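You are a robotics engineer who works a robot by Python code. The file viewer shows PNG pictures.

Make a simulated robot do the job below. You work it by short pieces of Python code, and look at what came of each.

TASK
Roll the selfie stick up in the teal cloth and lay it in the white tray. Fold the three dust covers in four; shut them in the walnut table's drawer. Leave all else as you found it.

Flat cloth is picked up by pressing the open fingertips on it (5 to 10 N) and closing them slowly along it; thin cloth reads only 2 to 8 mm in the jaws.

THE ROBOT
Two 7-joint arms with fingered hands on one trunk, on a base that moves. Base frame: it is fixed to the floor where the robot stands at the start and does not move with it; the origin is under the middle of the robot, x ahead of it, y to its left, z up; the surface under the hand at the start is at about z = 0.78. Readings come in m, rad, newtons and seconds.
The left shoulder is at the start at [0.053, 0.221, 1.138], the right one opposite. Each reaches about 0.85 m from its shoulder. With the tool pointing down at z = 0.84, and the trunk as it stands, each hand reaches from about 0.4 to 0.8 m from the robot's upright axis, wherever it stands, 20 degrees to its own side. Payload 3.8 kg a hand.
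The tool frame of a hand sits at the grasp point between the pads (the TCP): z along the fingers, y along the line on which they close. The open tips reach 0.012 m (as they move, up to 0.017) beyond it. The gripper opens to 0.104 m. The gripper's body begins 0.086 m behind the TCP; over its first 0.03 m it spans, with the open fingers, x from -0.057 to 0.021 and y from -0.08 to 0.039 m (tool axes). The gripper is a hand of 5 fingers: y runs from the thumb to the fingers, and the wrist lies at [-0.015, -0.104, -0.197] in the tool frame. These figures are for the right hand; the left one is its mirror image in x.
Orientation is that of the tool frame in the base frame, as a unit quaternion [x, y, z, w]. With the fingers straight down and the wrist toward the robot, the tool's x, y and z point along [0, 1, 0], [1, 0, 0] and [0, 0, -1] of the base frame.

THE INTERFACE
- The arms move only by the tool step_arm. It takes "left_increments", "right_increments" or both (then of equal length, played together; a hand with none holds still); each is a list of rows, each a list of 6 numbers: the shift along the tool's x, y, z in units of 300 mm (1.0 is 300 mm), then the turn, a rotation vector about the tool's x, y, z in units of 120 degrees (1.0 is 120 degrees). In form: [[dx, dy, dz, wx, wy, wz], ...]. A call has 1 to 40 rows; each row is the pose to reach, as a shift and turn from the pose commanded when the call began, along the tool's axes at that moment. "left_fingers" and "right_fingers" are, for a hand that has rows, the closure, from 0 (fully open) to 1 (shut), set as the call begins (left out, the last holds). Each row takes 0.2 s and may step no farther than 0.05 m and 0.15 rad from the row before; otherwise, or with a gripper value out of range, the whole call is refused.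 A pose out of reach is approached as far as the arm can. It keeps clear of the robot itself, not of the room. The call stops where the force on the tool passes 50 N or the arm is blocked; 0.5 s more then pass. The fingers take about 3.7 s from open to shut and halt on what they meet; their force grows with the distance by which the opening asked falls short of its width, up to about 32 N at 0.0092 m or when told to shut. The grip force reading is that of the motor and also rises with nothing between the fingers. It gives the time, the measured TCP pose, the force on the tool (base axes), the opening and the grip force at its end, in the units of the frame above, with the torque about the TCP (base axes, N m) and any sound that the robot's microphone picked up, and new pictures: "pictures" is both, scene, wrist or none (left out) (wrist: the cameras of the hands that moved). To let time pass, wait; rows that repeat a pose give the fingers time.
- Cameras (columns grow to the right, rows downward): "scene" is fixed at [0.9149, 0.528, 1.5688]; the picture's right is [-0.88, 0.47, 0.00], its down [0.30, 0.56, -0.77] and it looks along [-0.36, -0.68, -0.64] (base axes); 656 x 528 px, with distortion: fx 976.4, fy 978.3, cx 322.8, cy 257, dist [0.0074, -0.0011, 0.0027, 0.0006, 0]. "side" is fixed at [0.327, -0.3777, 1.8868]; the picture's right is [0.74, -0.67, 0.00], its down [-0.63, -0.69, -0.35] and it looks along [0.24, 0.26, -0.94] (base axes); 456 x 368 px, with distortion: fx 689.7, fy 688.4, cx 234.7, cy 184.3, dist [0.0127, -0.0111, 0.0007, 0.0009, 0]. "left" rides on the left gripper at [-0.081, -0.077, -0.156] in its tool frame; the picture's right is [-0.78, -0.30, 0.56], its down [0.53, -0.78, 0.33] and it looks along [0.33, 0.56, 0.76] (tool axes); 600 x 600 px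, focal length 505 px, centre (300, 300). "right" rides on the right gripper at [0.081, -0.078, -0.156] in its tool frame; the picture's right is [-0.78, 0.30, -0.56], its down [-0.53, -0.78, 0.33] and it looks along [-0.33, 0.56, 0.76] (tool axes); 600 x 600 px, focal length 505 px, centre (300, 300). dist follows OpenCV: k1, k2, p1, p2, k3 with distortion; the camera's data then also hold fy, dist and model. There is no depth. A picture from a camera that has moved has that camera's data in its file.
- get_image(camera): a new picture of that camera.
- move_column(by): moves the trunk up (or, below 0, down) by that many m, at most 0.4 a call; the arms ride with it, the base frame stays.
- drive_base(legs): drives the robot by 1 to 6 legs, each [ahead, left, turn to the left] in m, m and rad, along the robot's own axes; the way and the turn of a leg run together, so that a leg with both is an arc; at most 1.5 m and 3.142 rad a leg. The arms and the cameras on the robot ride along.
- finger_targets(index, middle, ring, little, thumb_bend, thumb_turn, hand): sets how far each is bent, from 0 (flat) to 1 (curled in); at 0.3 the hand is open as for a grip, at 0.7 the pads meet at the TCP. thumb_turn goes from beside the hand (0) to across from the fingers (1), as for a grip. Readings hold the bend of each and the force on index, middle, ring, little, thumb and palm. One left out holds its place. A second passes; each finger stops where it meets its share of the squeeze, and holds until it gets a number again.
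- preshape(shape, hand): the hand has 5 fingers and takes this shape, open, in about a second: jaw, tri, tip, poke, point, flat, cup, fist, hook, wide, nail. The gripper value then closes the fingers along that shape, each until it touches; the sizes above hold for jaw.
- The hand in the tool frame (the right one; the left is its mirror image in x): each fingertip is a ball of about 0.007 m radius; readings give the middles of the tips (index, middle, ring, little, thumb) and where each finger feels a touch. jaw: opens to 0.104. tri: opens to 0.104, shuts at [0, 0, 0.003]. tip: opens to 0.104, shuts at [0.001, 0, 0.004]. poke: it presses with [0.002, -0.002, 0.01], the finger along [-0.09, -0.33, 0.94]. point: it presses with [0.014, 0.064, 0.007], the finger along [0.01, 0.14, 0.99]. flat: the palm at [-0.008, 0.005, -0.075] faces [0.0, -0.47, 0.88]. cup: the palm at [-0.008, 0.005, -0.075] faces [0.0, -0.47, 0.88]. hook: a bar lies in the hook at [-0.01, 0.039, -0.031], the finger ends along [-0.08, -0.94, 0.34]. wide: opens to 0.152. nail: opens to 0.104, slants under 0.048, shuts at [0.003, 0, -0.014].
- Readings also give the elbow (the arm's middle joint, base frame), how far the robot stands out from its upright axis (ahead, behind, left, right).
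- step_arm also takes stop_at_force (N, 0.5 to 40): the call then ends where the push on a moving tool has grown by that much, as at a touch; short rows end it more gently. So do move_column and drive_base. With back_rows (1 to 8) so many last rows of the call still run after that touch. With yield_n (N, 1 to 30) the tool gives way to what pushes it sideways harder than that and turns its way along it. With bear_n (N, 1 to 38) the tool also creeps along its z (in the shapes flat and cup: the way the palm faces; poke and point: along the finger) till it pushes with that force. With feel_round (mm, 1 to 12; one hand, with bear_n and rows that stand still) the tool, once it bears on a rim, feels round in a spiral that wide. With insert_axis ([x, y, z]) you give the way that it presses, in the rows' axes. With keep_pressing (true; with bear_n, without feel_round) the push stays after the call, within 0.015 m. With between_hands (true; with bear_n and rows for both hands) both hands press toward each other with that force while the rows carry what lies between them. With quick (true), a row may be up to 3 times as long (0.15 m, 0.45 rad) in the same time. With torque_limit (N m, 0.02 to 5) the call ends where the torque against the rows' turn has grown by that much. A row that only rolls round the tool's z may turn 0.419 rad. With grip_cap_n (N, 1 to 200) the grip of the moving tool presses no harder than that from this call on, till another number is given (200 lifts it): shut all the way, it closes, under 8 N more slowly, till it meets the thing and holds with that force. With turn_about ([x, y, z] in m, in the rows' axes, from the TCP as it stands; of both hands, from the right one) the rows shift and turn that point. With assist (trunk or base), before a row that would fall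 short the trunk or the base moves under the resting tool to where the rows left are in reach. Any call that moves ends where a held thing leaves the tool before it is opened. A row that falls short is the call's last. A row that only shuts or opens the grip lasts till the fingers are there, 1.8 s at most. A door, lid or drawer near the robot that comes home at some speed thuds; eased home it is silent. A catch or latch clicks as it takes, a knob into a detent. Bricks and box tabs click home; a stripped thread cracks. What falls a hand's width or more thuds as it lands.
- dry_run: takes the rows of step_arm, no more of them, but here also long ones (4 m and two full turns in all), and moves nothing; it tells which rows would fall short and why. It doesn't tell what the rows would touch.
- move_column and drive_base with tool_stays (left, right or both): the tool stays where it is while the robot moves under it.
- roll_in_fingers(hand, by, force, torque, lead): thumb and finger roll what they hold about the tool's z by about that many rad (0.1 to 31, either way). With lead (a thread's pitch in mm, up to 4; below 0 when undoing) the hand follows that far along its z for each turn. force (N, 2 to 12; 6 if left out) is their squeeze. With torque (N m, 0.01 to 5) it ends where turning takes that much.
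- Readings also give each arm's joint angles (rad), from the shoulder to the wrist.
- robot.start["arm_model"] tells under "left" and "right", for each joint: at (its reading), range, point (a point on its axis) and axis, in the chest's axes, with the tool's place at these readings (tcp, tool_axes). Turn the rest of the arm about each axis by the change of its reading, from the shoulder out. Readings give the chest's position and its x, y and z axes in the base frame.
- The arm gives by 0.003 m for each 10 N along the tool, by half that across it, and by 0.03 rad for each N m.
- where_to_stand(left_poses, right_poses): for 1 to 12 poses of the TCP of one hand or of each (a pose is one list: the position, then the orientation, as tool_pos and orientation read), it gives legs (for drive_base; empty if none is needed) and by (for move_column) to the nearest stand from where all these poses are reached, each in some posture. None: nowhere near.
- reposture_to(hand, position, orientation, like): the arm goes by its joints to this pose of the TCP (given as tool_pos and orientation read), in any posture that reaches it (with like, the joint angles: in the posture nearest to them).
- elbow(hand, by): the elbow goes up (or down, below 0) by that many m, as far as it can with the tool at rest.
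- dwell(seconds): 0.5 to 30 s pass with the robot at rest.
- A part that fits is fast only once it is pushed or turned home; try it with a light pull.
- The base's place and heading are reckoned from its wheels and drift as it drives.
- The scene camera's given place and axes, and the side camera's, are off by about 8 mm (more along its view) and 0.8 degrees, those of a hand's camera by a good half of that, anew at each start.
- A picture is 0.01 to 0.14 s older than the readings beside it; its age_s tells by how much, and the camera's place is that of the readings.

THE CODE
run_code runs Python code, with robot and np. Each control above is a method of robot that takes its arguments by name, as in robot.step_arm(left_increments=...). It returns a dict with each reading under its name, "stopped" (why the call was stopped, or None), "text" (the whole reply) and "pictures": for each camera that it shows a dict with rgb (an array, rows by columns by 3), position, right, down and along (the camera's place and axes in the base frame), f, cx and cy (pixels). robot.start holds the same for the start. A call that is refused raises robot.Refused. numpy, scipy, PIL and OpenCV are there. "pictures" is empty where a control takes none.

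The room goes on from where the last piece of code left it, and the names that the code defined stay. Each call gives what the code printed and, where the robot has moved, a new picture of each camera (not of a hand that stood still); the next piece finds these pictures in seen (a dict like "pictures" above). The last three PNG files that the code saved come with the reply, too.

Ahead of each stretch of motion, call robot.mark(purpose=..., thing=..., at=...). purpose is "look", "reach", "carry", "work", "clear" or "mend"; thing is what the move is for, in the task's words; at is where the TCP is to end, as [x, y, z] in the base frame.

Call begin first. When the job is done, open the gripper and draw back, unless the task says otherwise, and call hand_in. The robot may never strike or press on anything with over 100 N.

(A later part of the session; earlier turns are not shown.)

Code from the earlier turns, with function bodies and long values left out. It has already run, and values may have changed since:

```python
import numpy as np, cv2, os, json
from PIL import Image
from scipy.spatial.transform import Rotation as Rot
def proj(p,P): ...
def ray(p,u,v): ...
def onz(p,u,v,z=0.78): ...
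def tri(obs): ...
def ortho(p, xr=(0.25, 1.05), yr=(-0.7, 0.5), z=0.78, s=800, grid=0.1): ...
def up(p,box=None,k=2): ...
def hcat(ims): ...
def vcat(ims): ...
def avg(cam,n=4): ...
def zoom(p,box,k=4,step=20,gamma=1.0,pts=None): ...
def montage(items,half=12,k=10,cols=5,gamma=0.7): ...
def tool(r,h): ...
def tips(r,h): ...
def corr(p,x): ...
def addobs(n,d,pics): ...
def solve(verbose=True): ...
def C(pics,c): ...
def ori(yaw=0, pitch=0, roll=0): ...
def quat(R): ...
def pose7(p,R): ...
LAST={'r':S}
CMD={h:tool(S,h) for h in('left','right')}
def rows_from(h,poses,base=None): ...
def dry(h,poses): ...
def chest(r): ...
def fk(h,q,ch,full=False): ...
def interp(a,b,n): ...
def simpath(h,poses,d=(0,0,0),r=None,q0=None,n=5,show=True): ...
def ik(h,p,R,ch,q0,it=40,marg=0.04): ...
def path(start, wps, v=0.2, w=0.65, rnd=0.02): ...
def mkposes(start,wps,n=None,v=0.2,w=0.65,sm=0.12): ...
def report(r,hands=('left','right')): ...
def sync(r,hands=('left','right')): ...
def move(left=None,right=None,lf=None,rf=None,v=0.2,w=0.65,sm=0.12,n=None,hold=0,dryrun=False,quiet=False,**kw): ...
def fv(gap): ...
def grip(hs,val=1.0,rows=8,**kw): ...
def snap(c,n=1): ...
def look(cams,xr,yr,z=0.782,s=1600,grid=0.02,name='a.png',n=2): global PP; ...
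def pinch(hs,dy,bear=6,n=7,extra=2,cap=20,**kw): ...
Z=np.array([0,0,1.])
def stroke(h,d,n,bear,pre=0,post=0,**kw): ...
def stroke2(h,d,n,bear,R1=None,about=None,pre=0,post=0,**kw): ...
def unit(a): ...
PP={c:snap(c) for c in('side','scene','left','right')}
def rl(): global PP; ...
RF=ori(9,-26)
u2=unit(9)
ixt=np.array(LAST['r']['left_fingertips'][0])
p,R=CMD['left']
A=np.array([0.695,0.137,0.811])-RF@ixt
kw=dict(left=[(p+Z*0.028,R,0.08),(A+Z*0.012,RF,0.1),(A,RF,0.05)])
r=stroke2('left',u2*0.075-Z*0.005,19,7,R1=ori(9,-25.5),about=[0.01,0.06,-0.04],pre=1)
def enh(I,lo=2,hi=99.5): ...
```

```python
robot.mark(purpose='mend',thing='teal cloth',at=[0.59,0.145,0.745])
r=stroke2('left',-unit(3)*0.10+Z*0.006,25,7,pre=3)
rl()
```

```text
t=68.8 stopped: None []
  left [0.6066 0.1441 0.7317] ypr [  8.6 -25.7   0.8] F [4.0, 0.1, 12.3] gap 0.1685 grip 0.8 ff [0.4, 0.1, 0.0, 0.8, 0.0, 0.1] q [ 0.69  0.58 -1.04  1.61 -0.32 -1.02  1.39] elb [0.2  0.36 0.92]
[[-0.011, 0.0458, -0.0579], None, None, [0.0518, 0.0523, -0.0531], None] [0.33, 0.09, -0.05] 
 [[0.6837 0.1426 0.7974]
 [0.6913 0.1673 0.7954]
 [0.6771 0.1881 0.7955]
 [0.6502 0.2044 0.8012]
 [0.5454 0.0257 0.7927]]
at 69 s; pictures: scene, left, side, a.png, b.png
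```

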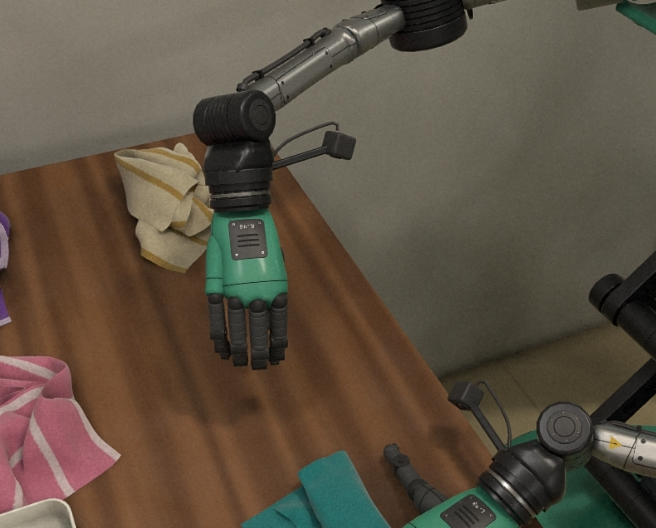

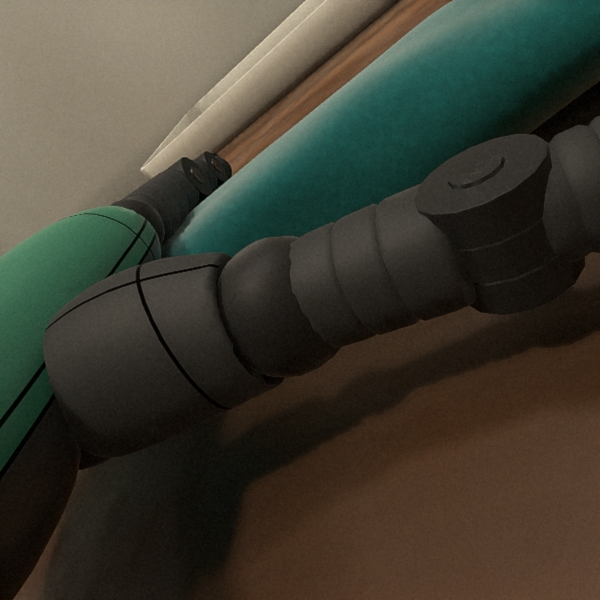

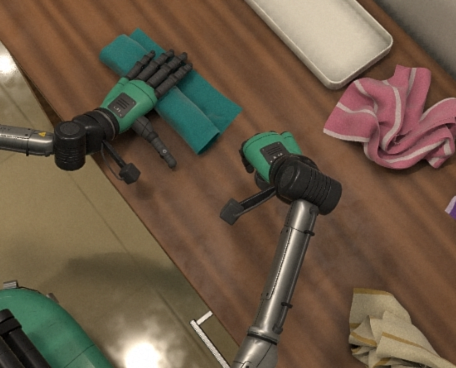

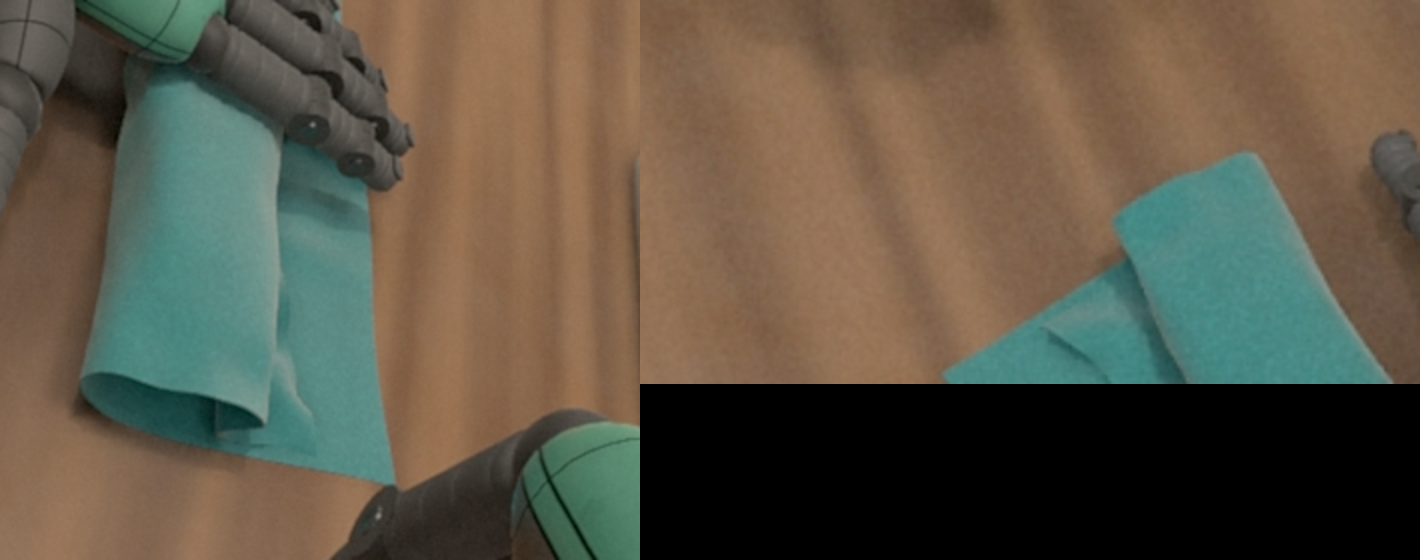

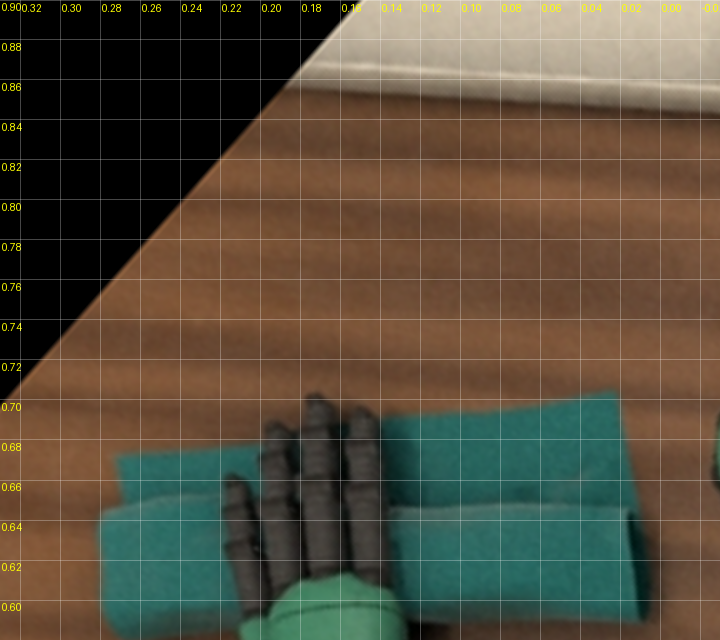

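```python
p,R=CMD['left']
robot.mark(purpose='mend',thing='selfie stick',at=[0.62,0.16,0.86])
wp=[(p+Z*0.05,R,0.1),([0.60,0.158,0.862],ori(0,12))]
r=move(left=wp,v=0.15); sync(r,['left'])
if r['stopped']:
    r=move(left=wp if CMD['left'][0][2]<p[2]+0.03 else wp[1:],v=0.15); sync(r,['left'])
if not r['stopped']:
    r=robot.preshape(shape='jaw',hand='left'); LAST['r']=r; report(r,['left'])
PP={c:snap(c,3) for c in('side','scene','left','right')}
hcat([enh(zoom(PP['right'],(150,0,400,280),3,step=20)),enh(zoom(PP['scene'],(220,430,380,528),4,step=20))]).save('a.png')
hcat([ortho(PP[c],(0.52,0.76),(-0.03,0.33),z=0.8,s=2000,grid=0.02) for c in('side','left')]).save('b.png')
```

```text
t=69.8 stopped: stopped in row 4 (left hand): the held thing left the tool; the commanded pose is now the measured one []
  left [0.6043 0.146  0.7711] ypr [  8.5 -23.    0.3] F [0.3, -0.1, -0.2] gap 0.1682 grip 0.0 ff [0.0, 0.1, 0.1, 0.0, 0.1, 0.0] q [ 0.73  0.62 -1.    1.73 -0.18 -1.1   1.28] elb [0.2  0.37 0.94]
t=71.5 stopped: None []
  left [0.5995 0.1575 0.8624] ypr [-0.1 12.3  0.1] F [0.2, -0.2, 0.0] gap 0.1682 grip 0.2 ff [0.1, 0.0, 0.2, 0.0, 0.0, 0.0] q [ 1.09  0.55 -0.84  1.52  0.73 -1.52  0.65] elb [0.28 0.35 1.  ]
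t=72.4 stopped: None []
  left [0.5998 0.1575 0.8619] ypr [ 0.  12.   0.2] F [0.1, -0.1, -0.1] gap 0.1032 grip 0.1 ff [0.1, 0.1, 0.0, 0.0, 0.0, 0.0] q [ 1.09  0.55 -0.84  1.52  0.72 -1.52  0.65] elb [0.28 0.35 1.  ]
at 72 s; pictures: scene, left, side, a.png, b.png
```

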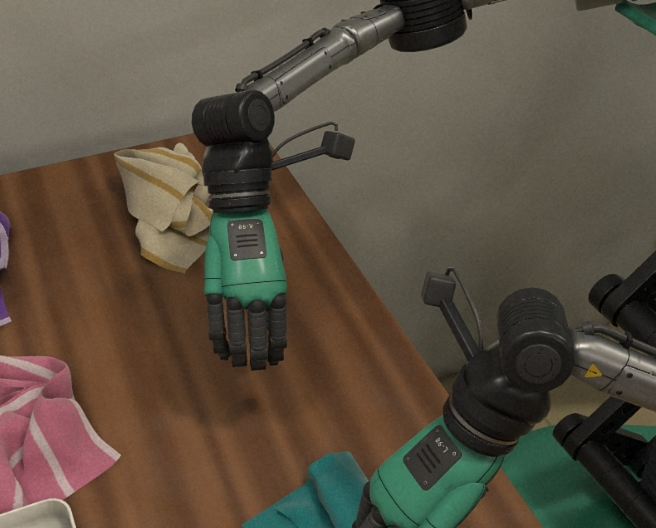

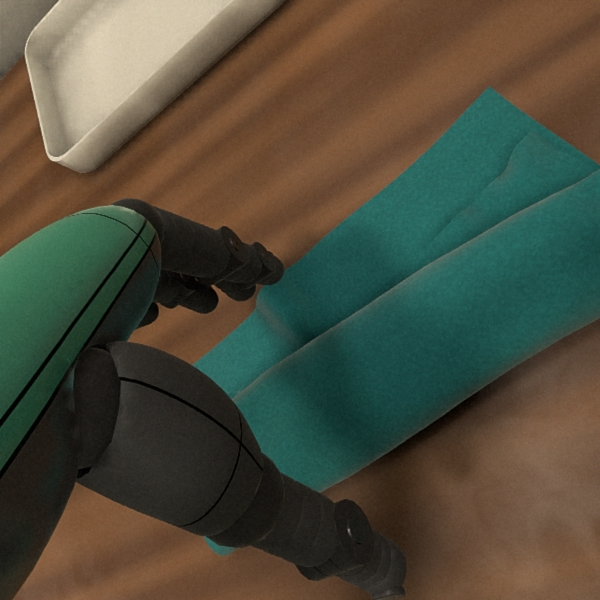

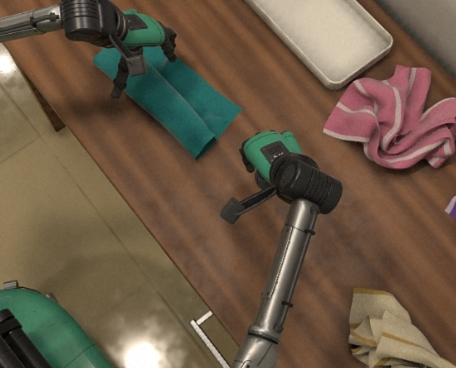

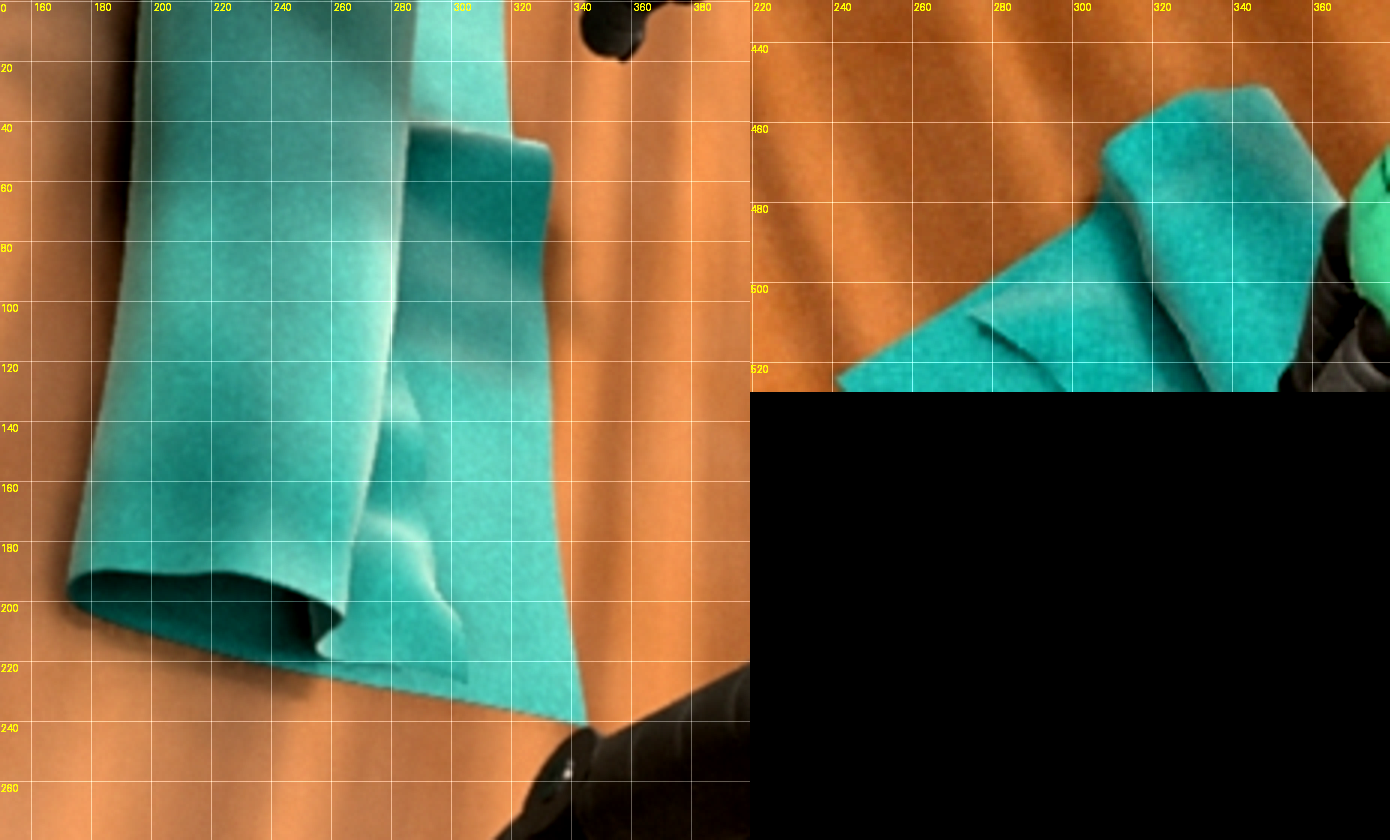

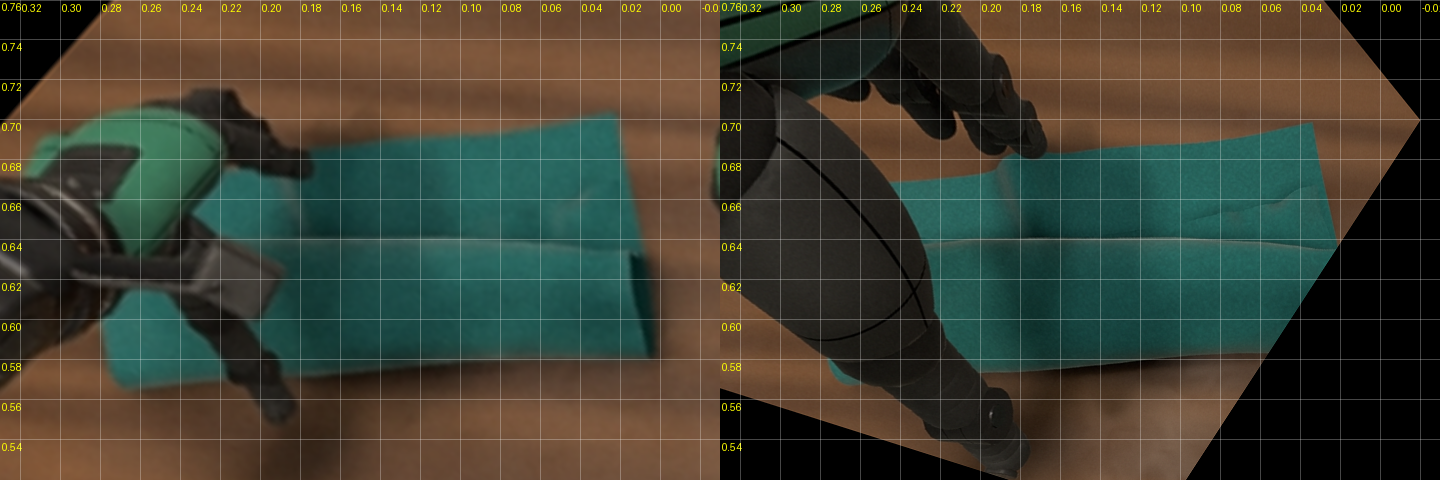

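```python
ZG=0.794
G=np.array([0.608,0.158,ZG])
robot.mark(purpose='mend',thing='selfie stick',at=G.tolist())
r=move(left=[(G+Z*0.02,ori(2,5)),(G+Z*0.001,ori(2,3),0.05)],v=0.1,lf=fv(0.082))
r=move(left=[(G,ori(2,12))],n=11,lf=1.0,grip_cap_n=18,sm=0.03)
print(r['left_fingertips'],r.get('left_touch'))
PP={c:snap(c,1) for c in('side','right')}
hcat([enh(zoom(PP['right'],(150,0,400,280),3,step=20)),ortho(PP['side'],(0.52,0.76),(-0.03,0.33),z=0.8,s=2000,grid=0.02)]).save('a.png')
```

```text
t=74.3 stopped: None []
  left [0.6083 0.1584 0.7948] ypr [ 2.   2.8 -0. ] F [0.2, -0.3, -0.3] gap 0.0815 grip 0.0 ff [0.0, 0.1, 0.0, 0.0, 0.0, 0.0] q [ 0.95  0.59 -0.9   1.56  0.53 -1.26  0.78] elb [0.25 0.37 0.97]
t=77.0 stopped: None []
  left [0.609  0.1576 0.7937] ypr [ 2.1 11.5  0.2] F [0.4, -0.2, 0.5] gap 0.0215 grip 0.0 ff [0.0, 0.0, 0.0, 0.0, 0.2, 0.1] q [ 1.02  0.52 -0.89  1.41  0.65 -1.36  0.68] elb [0.27 0.35 0.98]
[[-0.0058, 0.0134, 0.0057], [0.0122, 0.0131, 0.0047], [0.0281, 0.0117, 0.0014], [0.0428, 0.0105, -0.0118], [-0.0003, -0.0312, 0.0042]] None
at 78 s; pictures: scene, left, side, a.png
```

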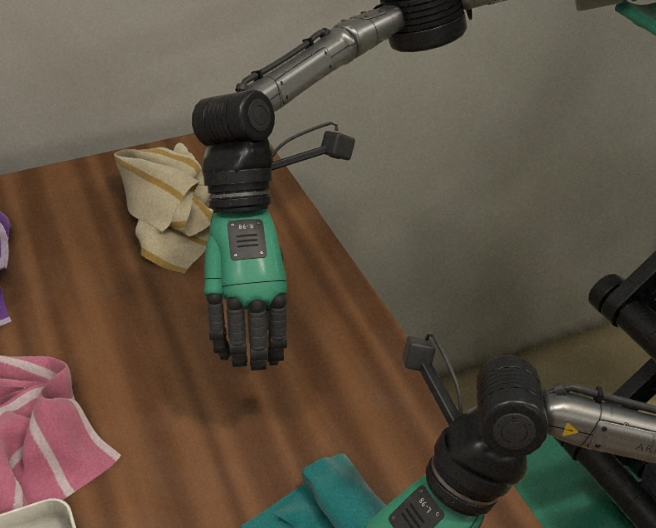

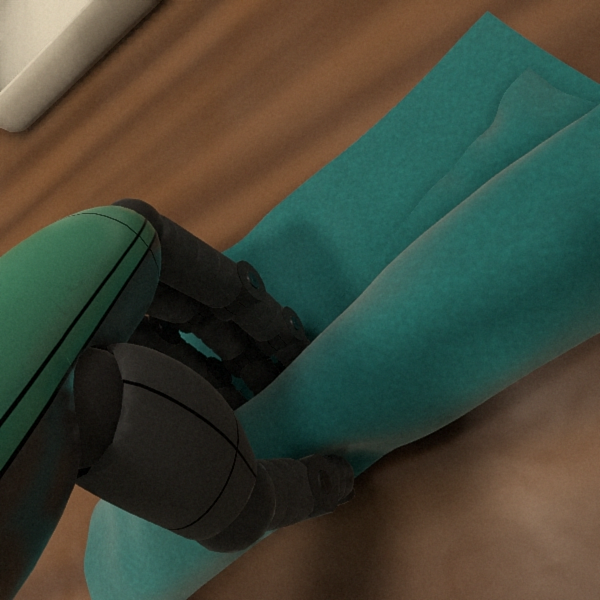

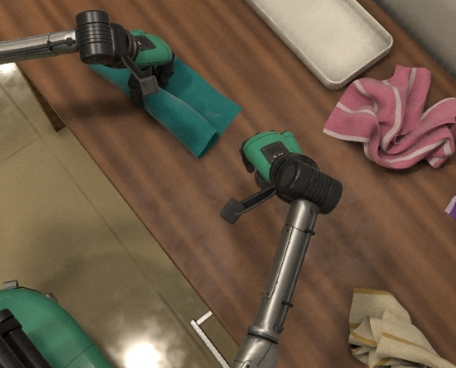

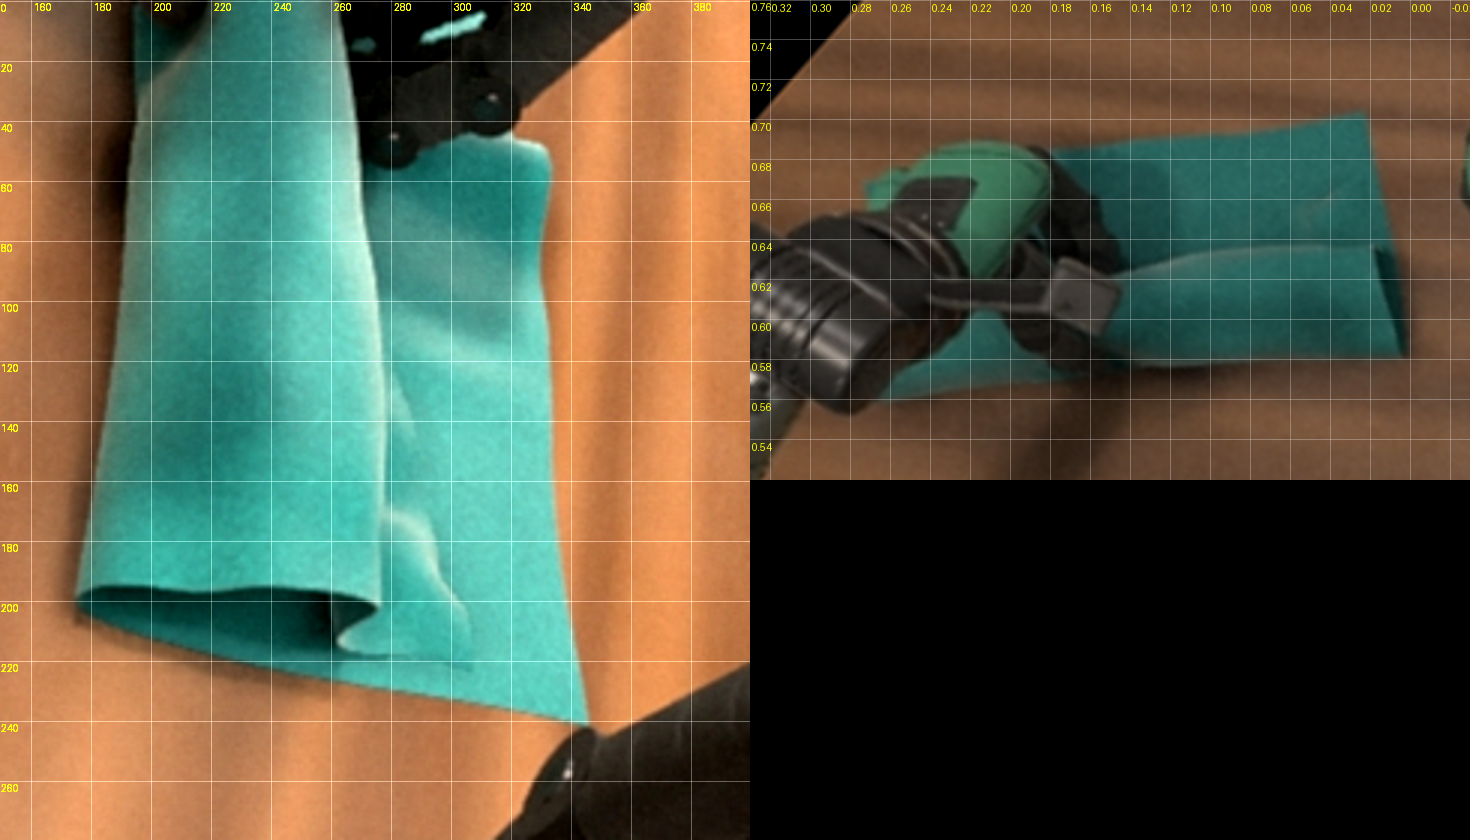

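```python
r=grip(['left'],1.0,rows=3,grip_cap_n=18)
print(r['left_fingertips'],r.get('left_touch'))
```

```text
t=79.3 stopped: None []
  left [0.6095 0.1584 0.7955] ypr [ 2.1 11.4  0.2] F [0.6, -0.6, 3.6] gap 0.0087 grip 18.0 ff [0.5, 0.8, 0.0, 0.0, 2.2, 0.0] q [ 1.02  0.52 -0.89  1.41  0.65 -1.36  0.68] elb [0.27 0.35 0.98]
[[-0.0065, 0.012, 0.0056], [0.0121, 0.0093, 0.0064], [0.0279, 0.0069, 0.002], [0.0431, 0.0026, -0.0122], [-0.0023, -0.0317, 0.0044]] [[-0.0076, 0.0064, 0.006], [0.0109, 0.0029, 0.006], None, None, [-0.0025, -0.0259, 0.0034]]
at 80 s; pictures: scene, left, side
```

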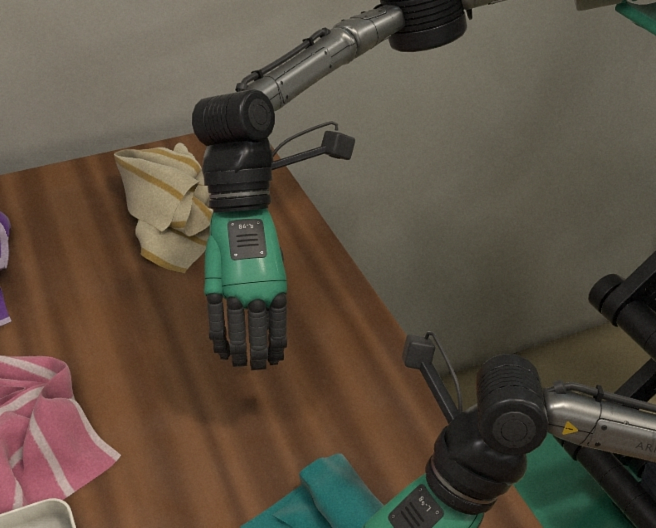

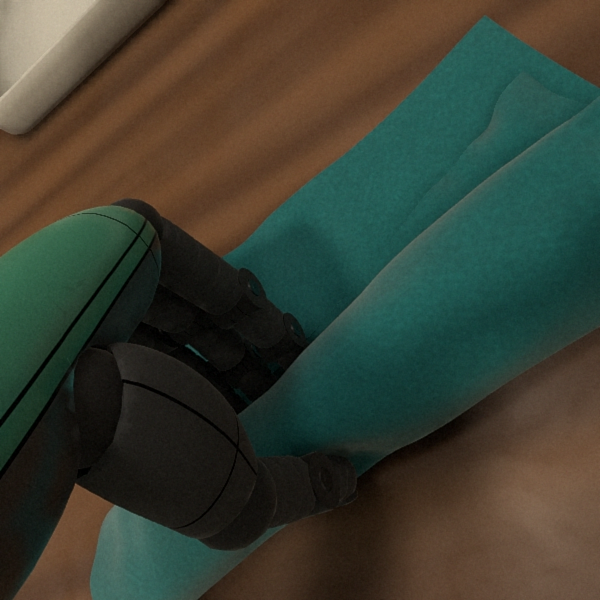

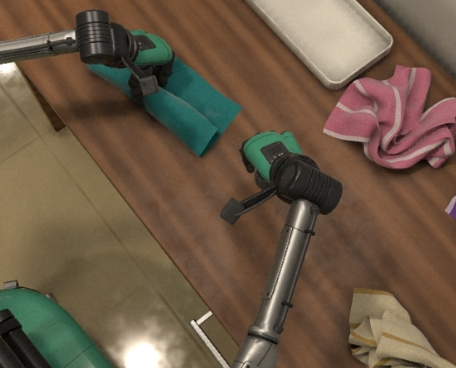

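```python
sync(LAST['r'],['left'])
def turnposes(h,ctool,axis,steps):
    p,R=CMD[h]; c=p+R@np.asarray(ctool); out=[]
    for d,th in steps:
        Ri=Rot.from_rotvec(np.radians(th)*np.asarray(axis)).as_matrix()@R
        out.append((c+np.asarray(d)-Ri@np.asarray(ctool),Ri))
    return c,out
ax=unit(99); uu=unit(9)
c,wp=turnposes('left',[0,-0.010,0.004],ax,[(Z*0.02,-8),(Z*0.028-uu*0.012,-35),(Z*0.022-uu*0.022,-61)])
print(c,wp[-1][0])
move(left=wp,v=0.05,w=0.6,dryrun=True)
robot.mark(purpose='mend',thing='selfie stick',at=wp[-1][0].tolist())
r=move(left=wp,v=0.05,w=0.6)
print(r['left_fingertips'],r.get('left_touch'),tips(r,'left'))
def ev(box=(130,0,400,280)):
    global PP
    PP={c:snap(c,1) for c in('side','right')}
    hcat([enh(zoom(PP['right'],box,3,step=20)),ortho(PP['side'],(0.48,0.82),(-0.03,0.33),z=0.8,s=2000,grid=0.02)]).save('a.png')
ev()
```

```text
[0.5989 0.158  0.7935] [0.5807 0.1538 0.8257]
12 rows; every row is in reach
left 
t=82.4 stopped: None []
  left [0.58   0.1535 0.8239] ypr [ -1.  -48.7   8.8] F [0.5, 0.1, -1.5] gap 0.0061 grip 18.2 ff [1.2, 0.7, 0.1, 0.0, 2.6, 0.0] q [ 0.57  0.74 -1.05  1.89 -0.82 -1.07  1.54] elb [0.16 0.4  0.93]
[[-0.0095, 0.0102, 0.0057], [0.0112, 0.0074, 0.0058], [0.0289, 0.0056, 0.001], [0.0431, 0.0026, -0.0122], [-0.0035, -0.0332, 0.0038]] [[-0.0114, 0.0039, 0.005], [0.0107, 0.001, 0.0059], None, None, [-0.0023, -0.0266, 0.004]] [[0.5919 0.1448 0.8269]
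 [0.5881 0.1653 0.8268]
 [0.5816 0.1822 0.8304]
 [0.5684 0.1944 0.8382]
 [0.5613 0.1509 0.7961]]
at 82 s; pictures: scene, left, side, a.png
```

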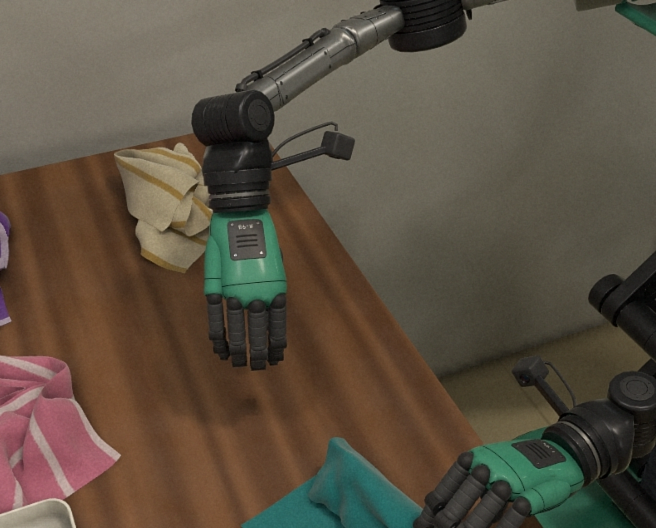

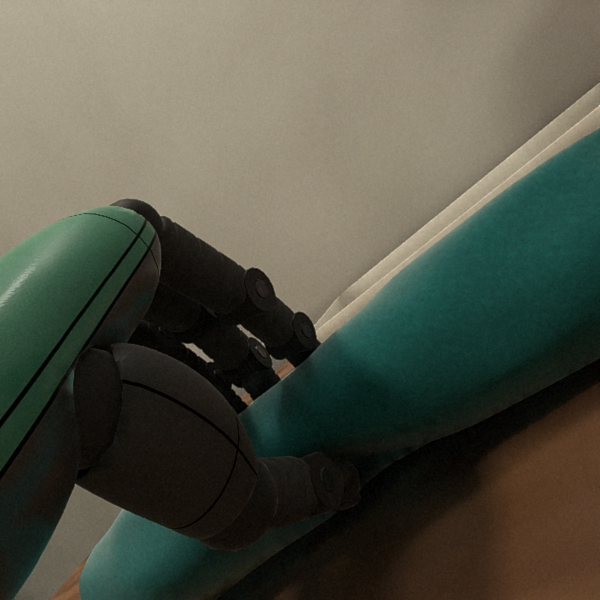

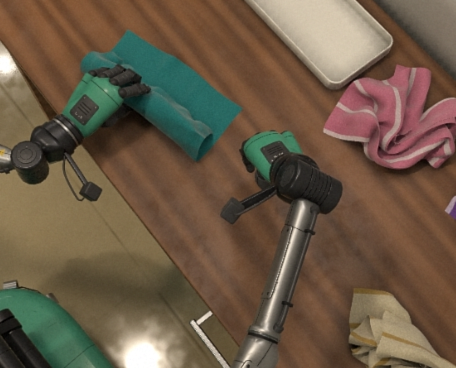

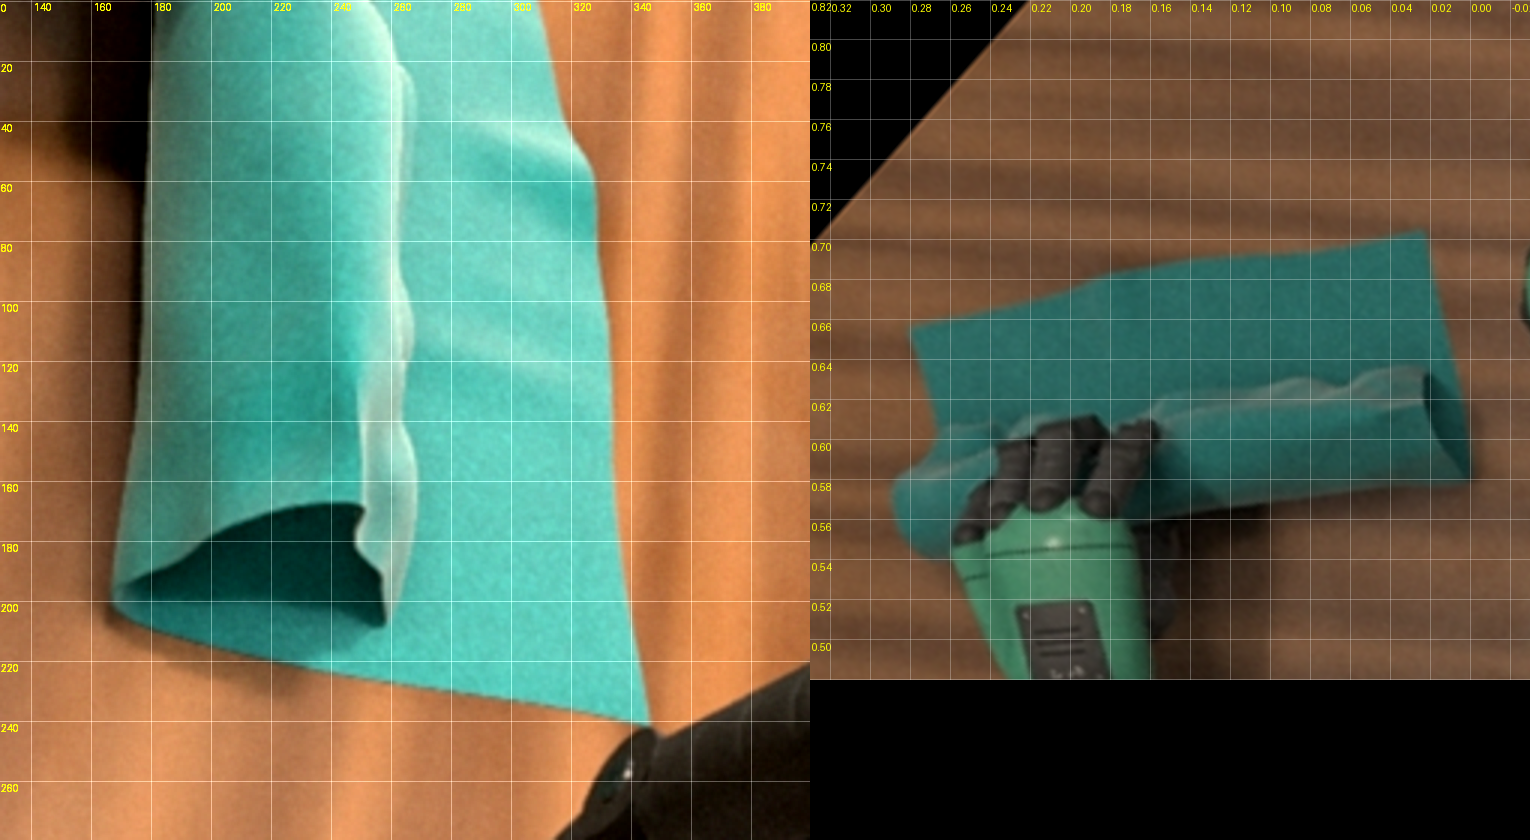

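```python
sync(LAST['r'],['left']); p,R=CMD['left']
robot.mark(purpose='mend',thing='selfie stick',at=(p-Z*0.01).tolist())
r=move(left=[(p-Z*0.012,R)],v=0.02,sm=0.03,stop_at_force=3)
sync(r,['left'])
r=grip(['left'],fv(0.05),rows=2)
print(r['left_fingertips'],r.get('left_touch'),tips(r,'left'))
ev()
```

```text
t=83.5 stopped: None []
  left [0.5802 0.1538 0.8135] ypr [ -1.  -48.8   8.9] F [1.3, 0.3, 1.0] gap 0.0061 grip 18.5 ff [1.1, 0.7, 0.0, 0.1, 5.4, 0.0] q [ 0.56  0.72 -1.05  1.86 -0.85 -1.06  1.57] elb [0.16 0.39 0.93]
t=84.8 stopped: None []
  left [0.5802 0.1537 0.8123] ypr [ -1.  -48.7   8.8] F [0.3, 0.0, -0.3] gap 0.0508 grip 0.0 ff [0.1, 0.1, 0.0, 0.0, 0.2, 0.1] q [ 0.56  0.72 -1.05  1.86 -0.85 -1.06  1.57] elb [0.16 0.39 0.93]
[[-0.0056, 0.0324, 0.0038], [0.0099, 0.0316, 0.005], [0.0282, 0.033, 0.0002], [0.0417, 0.0341, -0.0119], [0.0005, -0.0338, 0.0032]] None [[0.605  0.1483 0.8336]
 [0.6038 0.1639 0.8338]
 [0.5993 0.1813 0.8398]
 [0.5897 0.1929 0.8499]
 [0.5602 0.155  0.7849]]
at 85 s; pictures: scene, left, side, a.png
```

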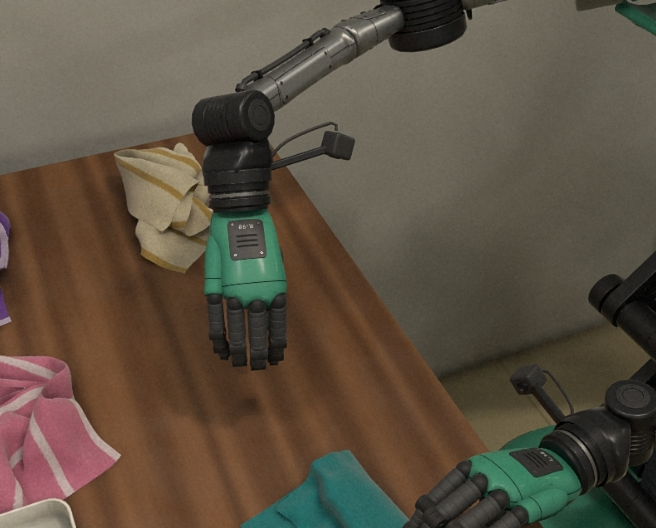

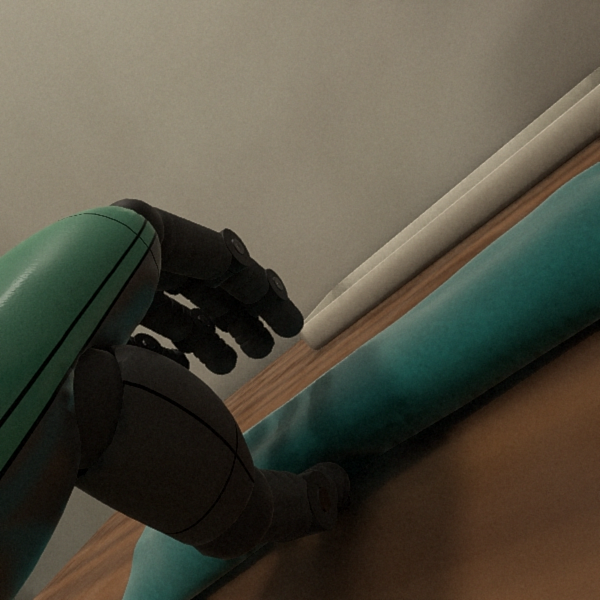

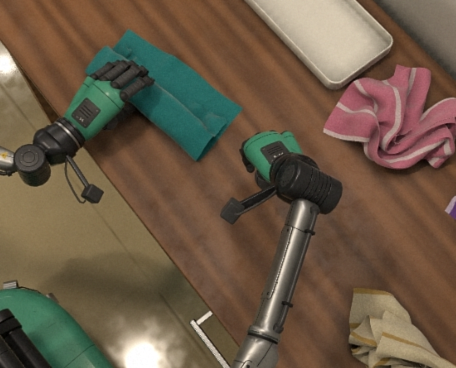

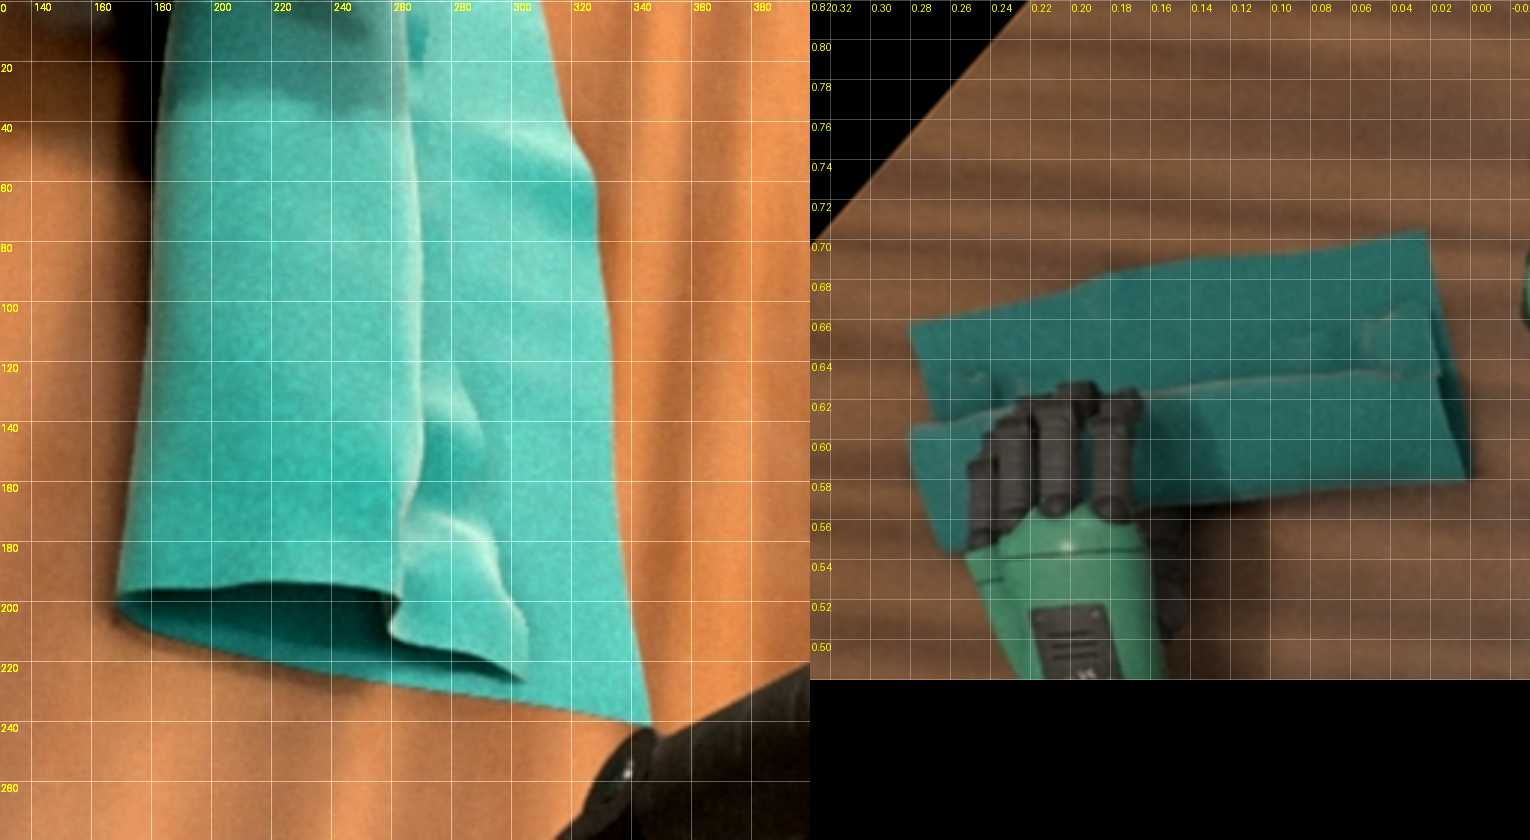

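```python
sync(LAST['r'],['left']); p,R=CMD['left']
robot.mark(purpose='mend',thing='teal cloth',at=[0.535,0.155,0.85])
wp=[(p-uu*0.018+Z*0.012,R,0.06),(p-uu*0.03+Z*0.04,ori(2,-35)),([0.535,0.152,0.855],ori(7,4))]
r=move(left=wp,v=0.12,lf=0.0); sync(r)
Pb={c:snap(c,3) for c in('side','scene','left','right')}; rb=r
if not r['stopped']:
    r=robot.drive_base(legs=[[0.15,0,0]],tool_stays='both'); LAST['r']=r; sync(r); report(r)
    print(r['robot x, y, heading'],r['chest position'],r['stands out'])
PP={c:snap(c,3) for c in('side','scene','left','right')}
hcat([ortho(PP[c],(0.5,0.76),(-0.03,0.33),z=0.8,s=2000,grid=0.02) for c in('side','left')]).save('b.png')
```

```text
t=87.5 stopped: None []
  left [0.535  0.1517 0.8551] ypr [7.2 4.1 0. ] F [0.1, -0.3, 0.0] gap 0.0974 grip 0.1 ff [0.0, 0.1, 0.0, 0.1, 0.0, 0.0] q [ 0.9   0.7  -0.84  1.93  0.54 -1.56  0.97] elb [0.23 0.39 0.98]
t=96.5 stopped: None []
  left [0.5312 0.1505 0.8551] ypr [ 7.1  3.9 -0.1] F [0.0, 0.0, 0.0] gap 0.0974 grip 0.0 ff [0.0, 0.0, 0.1, 0.1, 0.0, 0.0] q [ 0.64  0.95 -0.82  2.48  0.49 -1.69  1.23] elb [0.31 0.45 0.98]
  right [ 0.6149 -0.1122  0.8624] ypr [71.8  0.   0. ] F [0.3, -0.2, 0.2] gap 0.0322 grip 0.0 ff [0.1, 0.0, 0.0, 0.0, 0.1, 0.0] q [ 1.23  0.98 -1.22  1.92  1.56 -1.   -0.45] elb [ 0.36 -0.45  1.06]
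[0.148, -0.0026, -0.002] [0.1596, 0.0001, 1.1431] [0.54, 0.33, 0.52, 0.52]
at 102 s; pictures: scene, right, left, side, b.png
```

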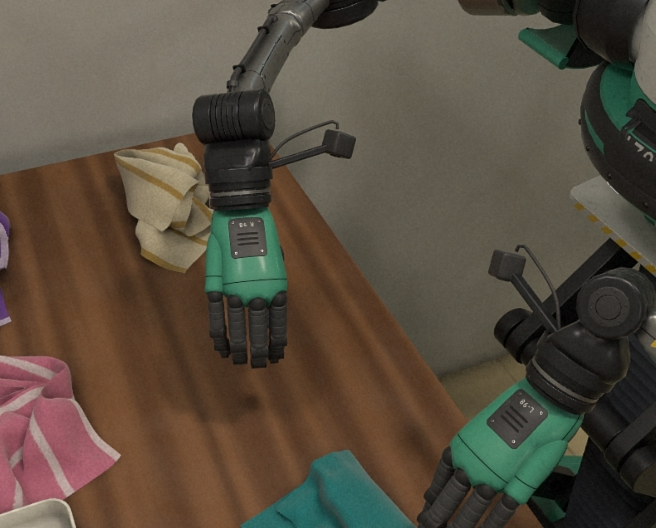

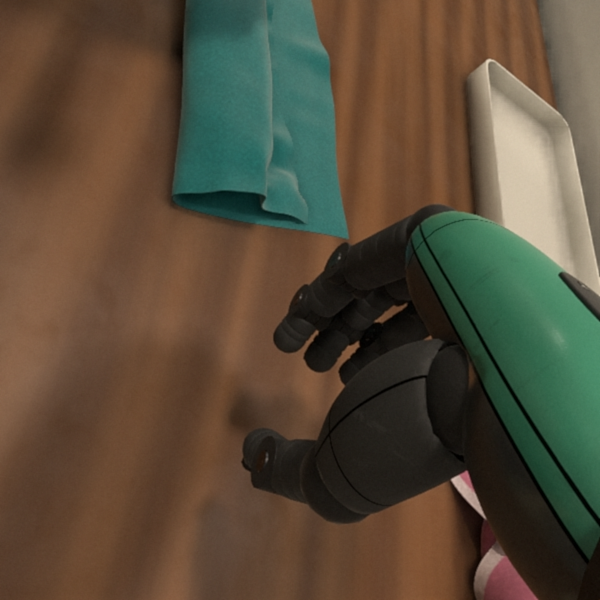

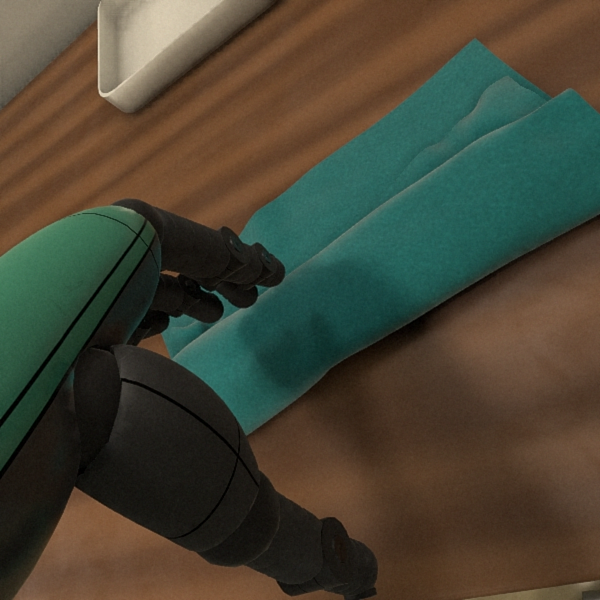

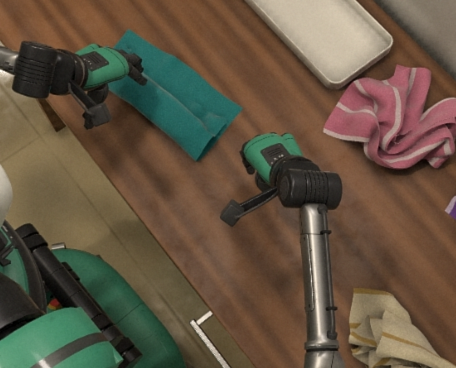

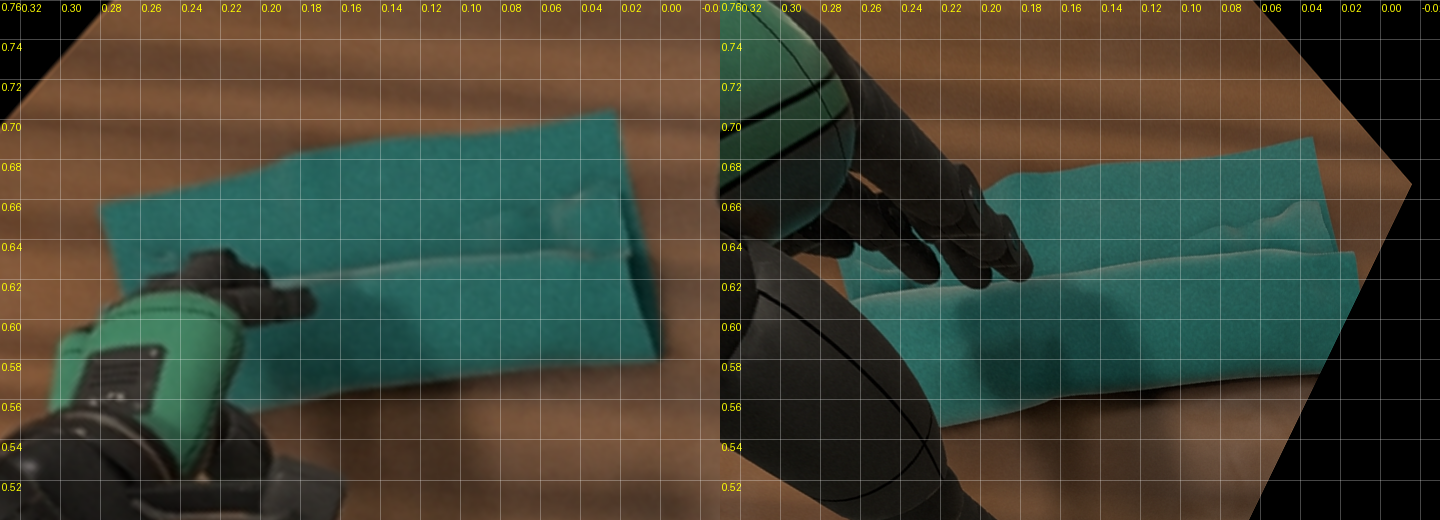

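```python
def track(pa,pb,pts,win=31):
    a=cv2.cvtColor(pa['rgb'],cv2.COLOR_RGB2LAB)[...,0];b=cv2.cvtColor(pb['rgb'],cv2.COLOR_RGB2LAB)[...,0]
    a=pa['rgb'][...,0];b=pb['rgb'][...,0]
    q,st,e=cv2.calcOpticalFlowPyrLK(a,b,np.float32(pts).reshape(-1,1,2),None,winSize=(win,win),maxLevel=2)
    return q.reshape(-1,2)
for c,pts,zs in[('right',[(346,240),(490,62),(172,200),(305,225)],[0.782,0.805,0.79,0.784]),('left',[(475,38),(128,112),(570,88)],[0.782,0.782,0.797])]:
    q=track(Pb[c],PP[c],pts)
    for a,b,z in zip(pts,q,zs): print(c,a,b.round(1),onz(Pb[c],*a,z),onz(PP[c],*b,z)-onz(Pb[c],*a,z))
for n,uv in[('side',(241.5,107.5))]: print(onz(PP['side'],*uv,0.782))
montage([('side',PP['side'],241.5,107.5),('left',PP['left'],475,38),('right',PP['right'],346,239),('scene',PP['scene'],242,524)]).save('a.png')
print(onz(PP['left'],475,38,0.782),onz(PP['right'],346,239,0.782),onz(PP['scene'],242,524,0.782))
```

```text
right (346, 240) [347.  239.2] [0.71   0.0308 0.782 ] [-0.0035 -0.0013  0.    ]
right (490, 62) [489.9  59.4] [0.8878 0.3103 0.805 ] [-0.0034  0.0009  0.    ]
right (172, 200) [174.9 197.2] [0.5831 0.0043 0.79  ] [-0.0032  0.0005  0.    ]
right (305, 225) [306.7 221.8] [0.6739 0.0278 0.784 ] [-0.0031  0.0008  0.    ]
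left (475, 38) [469.1  36.6] [0.7134 0.0329 0.782 ] [-0.0007  0.0003  0.    ]
left (128, 112) [123.4 112. ] [0.8792 0.3002 0.782 ] [0.0011 0.0029 0.    ]
left (570, 88) [562.9  85.3] [0.6402 0.0137 0.797 ] [-0.0009  0.0002  0.    ]
[0.7108 0.0309 0.782 ]
[0.7092 0.0312 0.782 ] [0.7057 0.0293 0.782 ] [0.7102 0.0304 0.782 ]
at 102 s; pictures: a.png
```

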